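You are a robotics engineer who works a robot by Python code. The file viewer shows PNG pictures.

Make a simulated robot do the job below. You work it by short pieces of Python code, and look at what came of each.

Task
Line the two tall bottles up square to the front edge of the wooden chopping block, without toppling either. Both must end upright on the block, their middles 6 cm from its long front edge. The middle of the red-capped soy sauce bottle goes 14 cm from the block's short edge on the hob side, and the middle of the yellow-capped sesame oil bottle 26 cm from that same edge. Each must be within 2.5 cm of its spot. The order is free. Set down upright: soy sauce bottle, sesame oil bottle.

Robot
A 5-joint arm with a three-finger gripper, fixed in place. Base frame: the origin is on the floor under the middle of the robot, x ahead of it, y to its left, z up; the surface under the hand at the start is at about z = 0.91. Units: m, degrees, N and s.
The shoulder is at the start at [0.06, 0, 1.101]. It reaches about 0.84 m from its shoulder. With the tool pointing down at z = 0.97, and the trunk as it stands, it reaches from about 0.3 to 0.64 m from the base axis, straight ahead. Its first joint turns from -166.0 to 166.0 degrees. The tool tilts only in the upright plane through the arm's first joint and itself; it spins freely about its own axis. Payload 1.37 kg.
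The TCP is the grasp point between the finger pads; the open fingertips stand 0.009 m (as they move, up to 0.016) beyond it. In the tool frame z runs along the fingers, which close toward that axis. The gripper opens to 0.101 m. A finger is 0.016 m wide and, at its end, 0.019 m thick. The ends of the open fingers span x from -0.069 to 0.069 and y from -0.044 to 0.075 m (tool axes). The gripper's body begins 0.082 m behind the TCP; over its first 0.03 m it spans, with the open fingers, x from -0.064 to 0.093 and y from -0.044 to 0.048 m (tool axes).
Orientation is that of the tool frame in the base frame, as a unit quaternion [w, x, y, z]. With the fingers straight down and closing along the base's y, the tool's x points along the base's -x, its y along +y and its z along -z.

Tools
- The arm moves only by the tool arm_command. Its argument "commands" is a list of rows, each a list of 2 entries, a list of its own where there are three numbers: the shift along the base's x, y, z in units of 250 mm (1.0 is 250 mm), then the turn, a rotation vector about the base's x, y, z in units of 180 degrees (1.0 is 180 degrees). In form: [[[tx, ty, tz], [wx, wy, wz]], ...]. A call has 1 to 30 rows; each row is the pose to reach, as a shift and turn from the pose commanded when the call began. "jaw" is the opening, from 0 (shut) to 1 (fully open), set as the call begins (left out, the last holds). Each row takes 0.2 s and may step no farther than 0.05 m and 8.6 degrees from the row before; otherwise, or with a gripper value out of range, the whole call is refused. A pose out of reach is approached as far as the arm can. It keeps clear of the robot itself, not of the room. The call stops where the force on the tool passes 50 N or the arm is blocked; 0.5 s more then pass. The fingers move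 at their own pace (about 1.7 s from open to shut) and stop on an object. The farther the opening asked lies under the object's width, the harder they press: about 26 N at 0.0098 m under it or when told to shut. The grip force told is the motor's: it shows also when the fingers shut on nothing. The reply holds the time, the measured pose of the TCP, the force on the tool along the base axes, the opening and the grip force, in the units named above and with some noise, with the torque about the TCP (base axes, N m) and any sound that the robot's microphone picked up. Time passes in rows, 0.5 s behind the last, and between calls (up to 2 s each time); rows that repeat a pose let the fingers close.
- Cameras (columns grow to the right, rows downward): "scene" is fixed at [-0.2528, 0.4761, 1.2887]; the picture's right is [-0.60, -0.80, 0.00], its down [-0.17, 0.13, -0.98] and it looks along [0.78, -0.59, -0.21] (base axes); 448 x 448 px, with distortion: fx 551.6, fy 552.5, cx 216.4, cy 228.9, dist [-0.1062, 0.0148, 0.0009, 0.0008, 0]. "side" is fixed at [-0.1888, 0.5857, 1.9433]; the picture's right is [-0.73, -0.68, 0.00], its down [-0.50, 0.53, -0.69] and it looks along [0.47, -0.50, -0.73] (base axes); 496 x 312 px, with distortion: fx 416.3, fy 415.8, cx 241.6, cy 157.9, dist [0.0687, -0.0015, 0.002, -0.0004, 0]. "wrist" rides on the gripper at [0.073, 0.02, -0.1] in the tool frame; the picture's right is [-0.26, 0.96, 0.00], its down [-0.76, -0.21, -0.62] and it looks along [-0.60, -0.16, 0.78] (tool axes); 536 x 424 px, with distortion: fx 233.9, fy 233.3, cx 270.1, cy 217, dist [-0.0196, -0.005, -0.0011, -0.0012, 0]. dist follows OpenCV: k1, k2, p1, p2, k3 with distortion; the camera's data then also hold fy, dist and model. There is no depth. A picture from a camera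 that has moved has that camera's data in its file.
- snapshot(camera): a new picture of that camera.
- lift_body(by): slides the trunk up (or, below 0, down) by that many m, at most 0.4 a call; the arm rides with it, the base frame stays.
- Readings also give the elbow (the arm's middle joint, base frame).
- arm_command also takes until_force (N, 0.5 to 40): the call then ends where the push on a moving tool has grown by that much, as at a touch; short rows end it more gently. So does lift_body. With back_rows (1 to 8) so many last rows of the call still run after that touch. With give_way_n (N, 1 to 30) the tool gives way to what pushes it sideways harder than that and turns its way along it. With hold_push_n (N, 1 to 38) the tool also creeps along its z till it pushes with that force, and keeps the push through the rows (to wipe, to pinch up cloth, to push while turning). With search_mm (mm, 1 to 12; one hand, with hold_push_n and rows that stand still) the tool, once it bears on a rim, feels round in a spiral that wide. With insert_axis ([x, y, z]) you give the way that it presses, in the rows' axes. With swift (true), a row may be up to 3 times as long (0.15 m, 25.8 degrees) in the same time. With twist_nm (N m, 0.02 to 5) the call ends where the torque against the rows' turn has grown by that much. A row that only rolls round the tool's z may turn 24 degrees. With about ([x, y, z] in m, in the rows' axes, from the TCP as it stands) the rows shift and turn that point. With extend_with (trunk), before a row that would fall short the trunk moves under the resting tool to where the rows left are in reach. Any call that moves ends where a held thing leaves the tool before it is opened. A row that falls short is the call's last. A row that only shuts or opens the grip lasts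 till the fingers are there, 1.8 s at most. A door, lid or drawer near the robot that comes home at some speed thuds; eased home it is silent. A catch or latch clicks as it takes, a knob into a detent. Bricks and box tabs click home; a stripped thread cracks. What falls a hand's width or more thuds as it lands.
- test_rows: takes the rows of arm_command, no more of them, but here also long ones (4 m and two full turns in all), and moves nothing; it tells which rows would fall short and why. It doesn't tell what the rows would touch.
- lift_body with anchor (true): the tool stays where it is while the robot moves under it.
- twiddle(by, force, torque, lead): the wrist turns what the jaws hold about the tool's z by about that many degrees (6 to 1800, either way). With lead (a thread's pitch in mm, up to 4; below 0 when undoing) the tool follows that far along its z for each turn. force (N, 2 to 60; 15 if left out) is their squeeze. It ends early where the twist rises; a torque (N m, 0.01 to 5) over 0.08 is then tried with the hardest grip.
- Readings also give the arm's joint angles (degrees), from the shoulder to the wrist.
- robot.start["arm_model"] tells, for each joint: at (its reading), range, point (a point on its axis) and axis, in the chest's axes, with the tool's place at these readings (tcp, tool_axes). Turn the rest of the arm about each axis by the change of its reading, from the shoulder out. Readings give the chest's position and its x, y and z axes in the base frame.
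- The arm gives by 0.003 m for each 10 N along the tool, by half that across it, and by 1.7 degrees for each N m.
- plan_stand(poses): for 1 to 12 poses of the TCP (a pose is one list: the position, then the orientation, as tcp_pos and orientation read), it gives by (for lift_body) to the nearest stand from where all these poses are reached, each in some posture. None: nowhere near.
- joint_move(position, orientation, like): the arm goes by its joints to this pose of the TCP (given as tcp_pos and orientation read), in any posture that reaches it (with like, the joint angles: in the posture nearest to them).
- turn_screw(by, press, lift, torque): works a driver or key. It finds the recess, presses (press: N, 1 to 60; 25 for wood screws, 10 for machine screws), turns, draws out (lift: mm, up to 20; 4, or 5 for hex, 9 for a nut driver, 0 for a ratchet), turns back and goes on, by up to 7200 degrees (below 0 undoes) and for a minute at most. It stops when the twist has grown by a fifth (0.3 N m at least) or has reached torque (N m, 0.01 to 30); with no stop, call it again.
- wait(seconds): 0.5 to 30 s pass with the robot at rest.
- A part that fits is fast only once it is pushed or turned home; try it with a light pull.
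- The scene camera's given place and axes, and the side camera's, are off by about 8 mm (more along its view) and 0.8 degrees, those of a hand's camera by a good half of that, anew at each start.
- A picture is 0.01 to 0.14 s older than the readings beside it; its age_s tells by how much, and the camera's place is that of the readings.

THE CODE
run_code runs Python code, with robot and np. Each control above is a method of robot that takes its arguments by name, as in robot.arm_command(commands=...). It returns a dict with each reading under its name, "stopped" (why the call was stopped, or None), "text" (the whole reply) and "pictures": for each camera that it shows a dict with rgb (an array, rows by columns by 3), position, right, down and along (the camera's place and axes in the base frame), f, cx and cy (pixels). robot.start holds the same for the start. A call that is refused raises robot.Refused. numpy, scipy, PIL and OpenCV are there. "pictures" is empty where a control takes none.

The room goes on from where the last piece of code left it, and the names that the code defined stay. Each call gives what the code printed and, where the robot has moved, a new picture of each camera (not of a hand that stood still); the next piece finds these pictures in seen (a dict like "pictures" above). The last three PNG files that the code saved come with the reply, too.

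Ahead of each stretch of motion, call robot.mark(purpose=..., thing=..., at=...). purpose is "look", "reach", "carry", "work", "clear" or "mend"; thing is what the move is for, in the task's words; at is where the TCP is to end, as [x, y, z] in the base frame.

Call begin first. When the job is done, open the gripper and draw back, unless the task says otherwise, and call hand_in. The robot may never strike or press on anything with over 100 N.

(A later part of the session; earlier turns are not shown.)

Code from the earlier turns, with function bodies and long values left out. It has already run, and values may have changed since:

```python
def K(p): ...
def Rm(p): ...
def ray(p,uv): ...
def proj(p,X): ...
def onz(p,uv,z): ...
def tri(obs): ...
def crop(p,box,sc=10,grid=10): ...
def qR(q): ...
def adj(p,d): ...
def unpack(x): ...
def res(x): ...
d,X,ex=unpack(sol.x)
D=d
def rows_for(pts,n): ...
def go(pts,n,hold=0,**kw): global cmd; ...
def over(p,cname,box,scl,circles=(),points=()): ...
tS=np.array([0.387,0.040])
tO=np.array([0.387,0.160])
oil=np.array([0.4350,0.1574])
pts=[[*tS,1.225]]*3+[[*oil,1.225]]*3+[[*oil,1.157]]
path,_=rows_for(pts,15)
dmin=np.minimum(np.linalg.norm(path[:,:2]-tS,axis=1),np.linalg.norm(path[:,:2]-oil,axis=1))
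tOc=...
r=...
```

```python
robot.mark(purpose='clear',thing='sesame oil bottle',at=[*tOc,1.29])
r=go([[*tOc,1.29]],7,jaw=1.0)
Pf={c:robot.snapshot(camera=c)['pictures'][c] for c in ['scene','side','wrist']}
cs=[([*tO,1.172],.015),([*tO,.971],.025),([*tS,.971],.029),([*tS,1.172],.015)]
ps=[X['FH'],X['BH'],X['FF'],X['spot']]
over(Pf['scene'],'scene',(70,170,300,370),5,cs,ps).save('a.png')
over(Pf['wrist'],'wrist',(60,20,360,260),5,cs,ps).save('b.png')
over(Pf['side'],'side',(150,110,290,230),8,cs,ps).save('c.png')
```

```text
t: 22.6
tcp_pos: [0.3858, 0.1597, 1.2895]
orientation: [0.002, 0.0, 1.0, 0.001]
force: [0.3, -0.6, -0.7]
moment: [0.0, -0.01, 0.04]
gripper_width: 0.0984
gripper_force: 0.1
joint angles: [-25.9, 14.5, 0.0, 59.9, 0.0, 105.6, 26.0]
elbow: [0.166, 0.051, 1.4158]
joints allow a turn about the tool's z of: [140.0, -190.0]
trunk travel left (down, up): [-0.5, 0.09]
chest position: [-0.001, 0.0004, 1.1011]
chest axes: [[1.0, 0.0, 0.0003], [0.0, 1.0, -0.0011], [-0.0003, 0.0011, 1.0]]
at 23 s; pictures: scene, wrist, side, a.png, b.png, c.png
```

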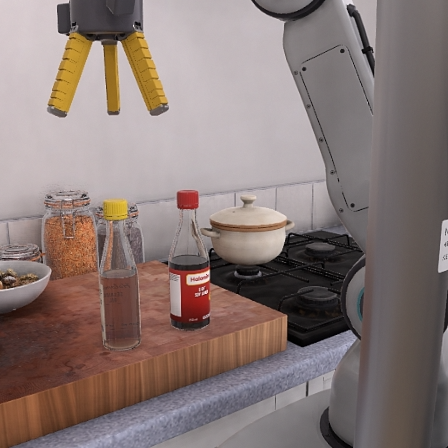

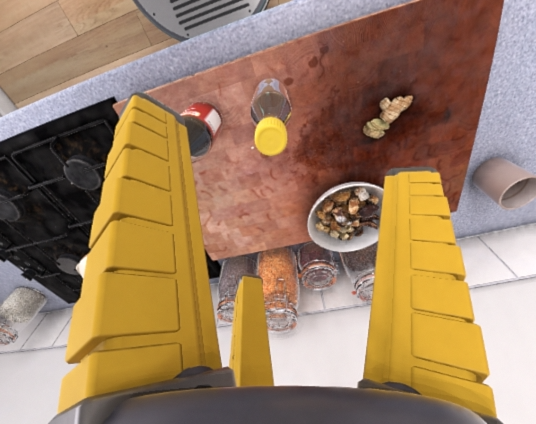

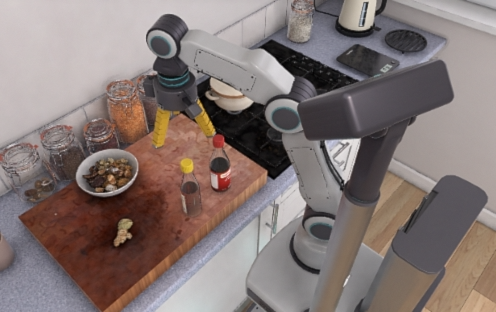

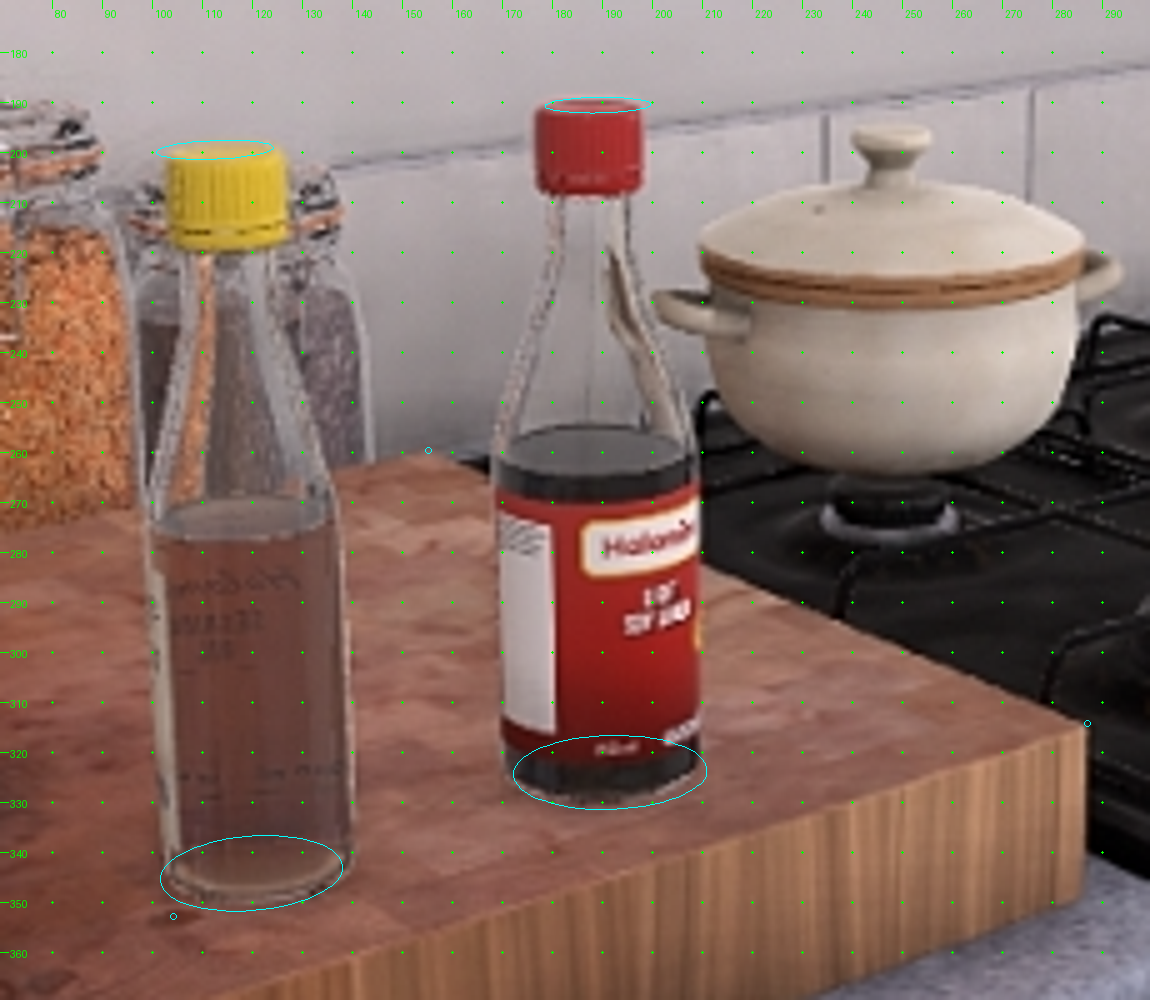

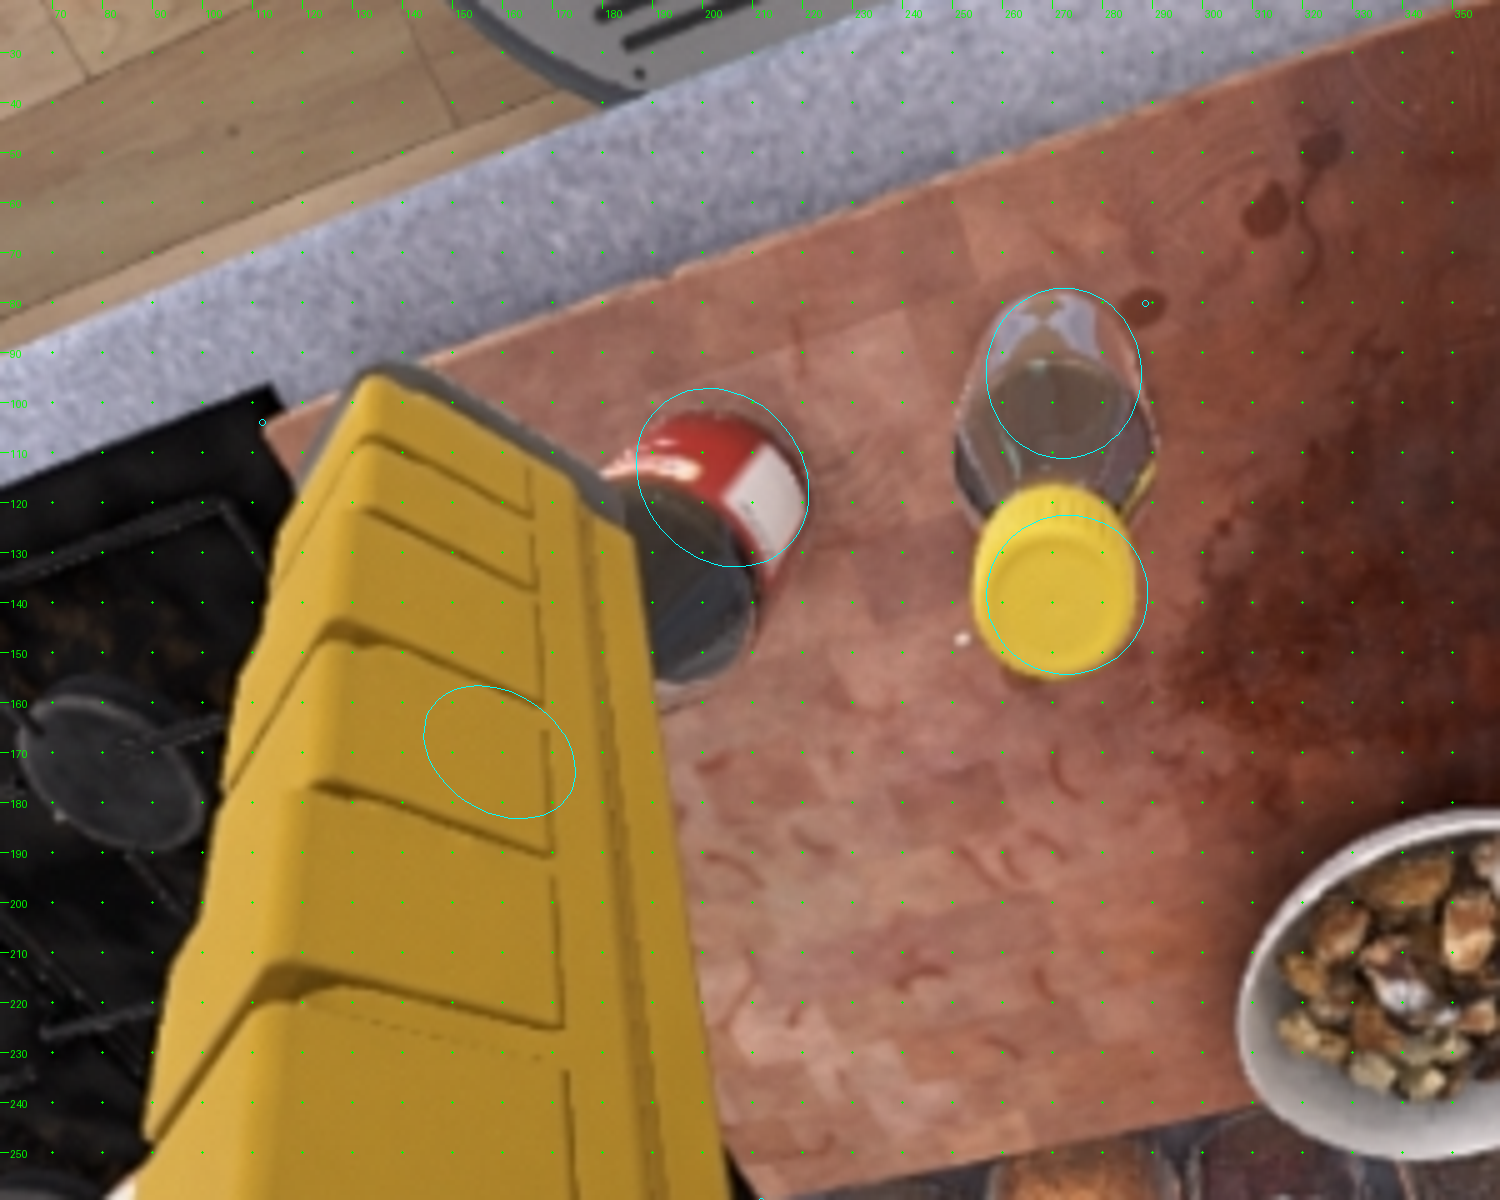

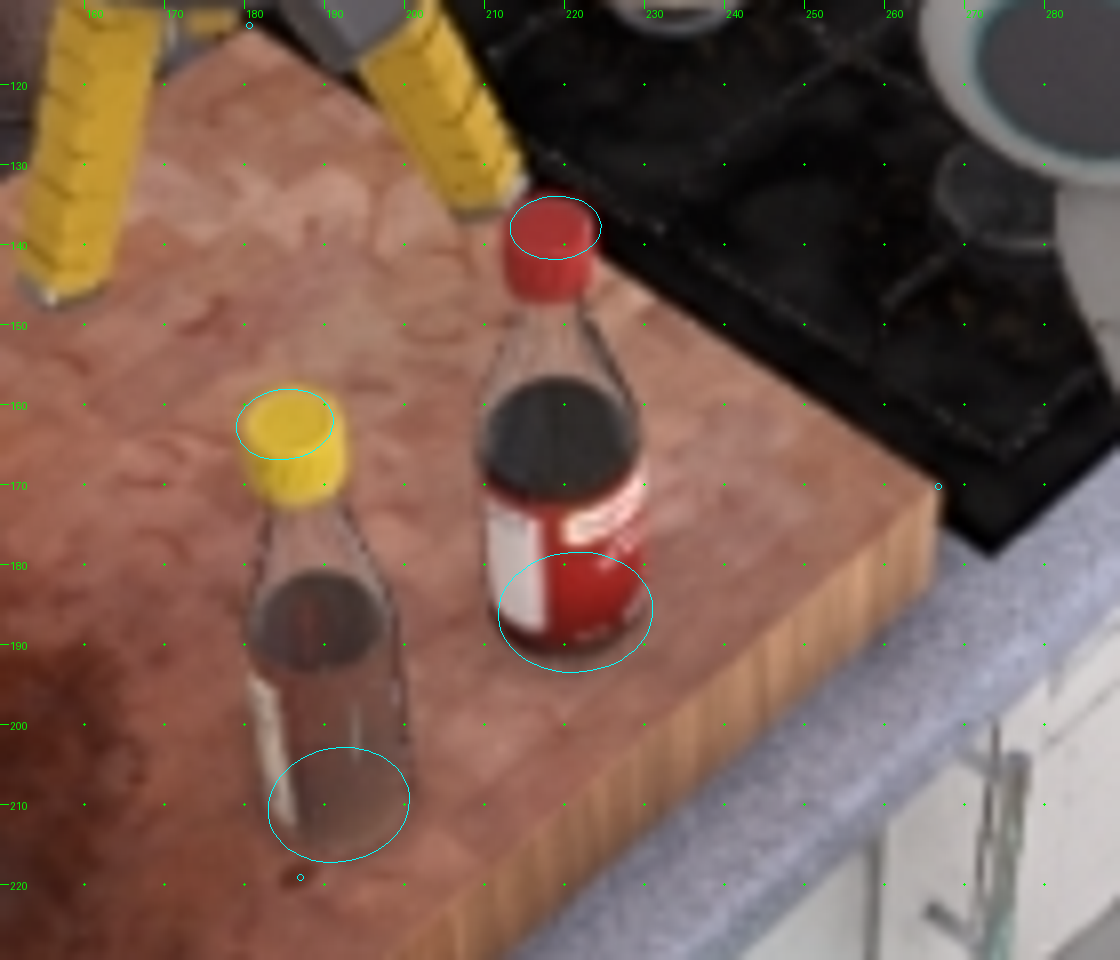

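```python
Cf={c:adj(Pf[c],D[c]) for c in Pf}
for n,o in {'soy':dict(scene=(187.3,190.6),side=(218,137.3)),'oil':dict(scene=(114.7,199.5),side=(186.2,161.8),wrist=(270.3,139))}.items():
    Y,e=tri([(Cf[c],np.array(uv)) for c,uv in o.items()])
    print(n,Y.round(4),'front %.1f cm, hob edge %.1f cm'%((Y[0]-X['FH'][0])*100,(Y[1]-X['FH'][1])*100),e)
```

```text
soy [0.3911 0.0399 1.1714] front 6.4 cm, hob edge 14.0 cm [array([ 0.2, -0. ]), array([-0.1,  0. ])]
oil [0.3864 0.1572 1.172 ] front 5.9 cm, hob edge 25.7 cm [array([-0. , -0.2]), array([-0.1,  0.2]), array([-0.4,  0.3])]
at 23 s; pictures: none, as the robot has not moved
```

Request:
hand_in()

```text
Handed in.
```

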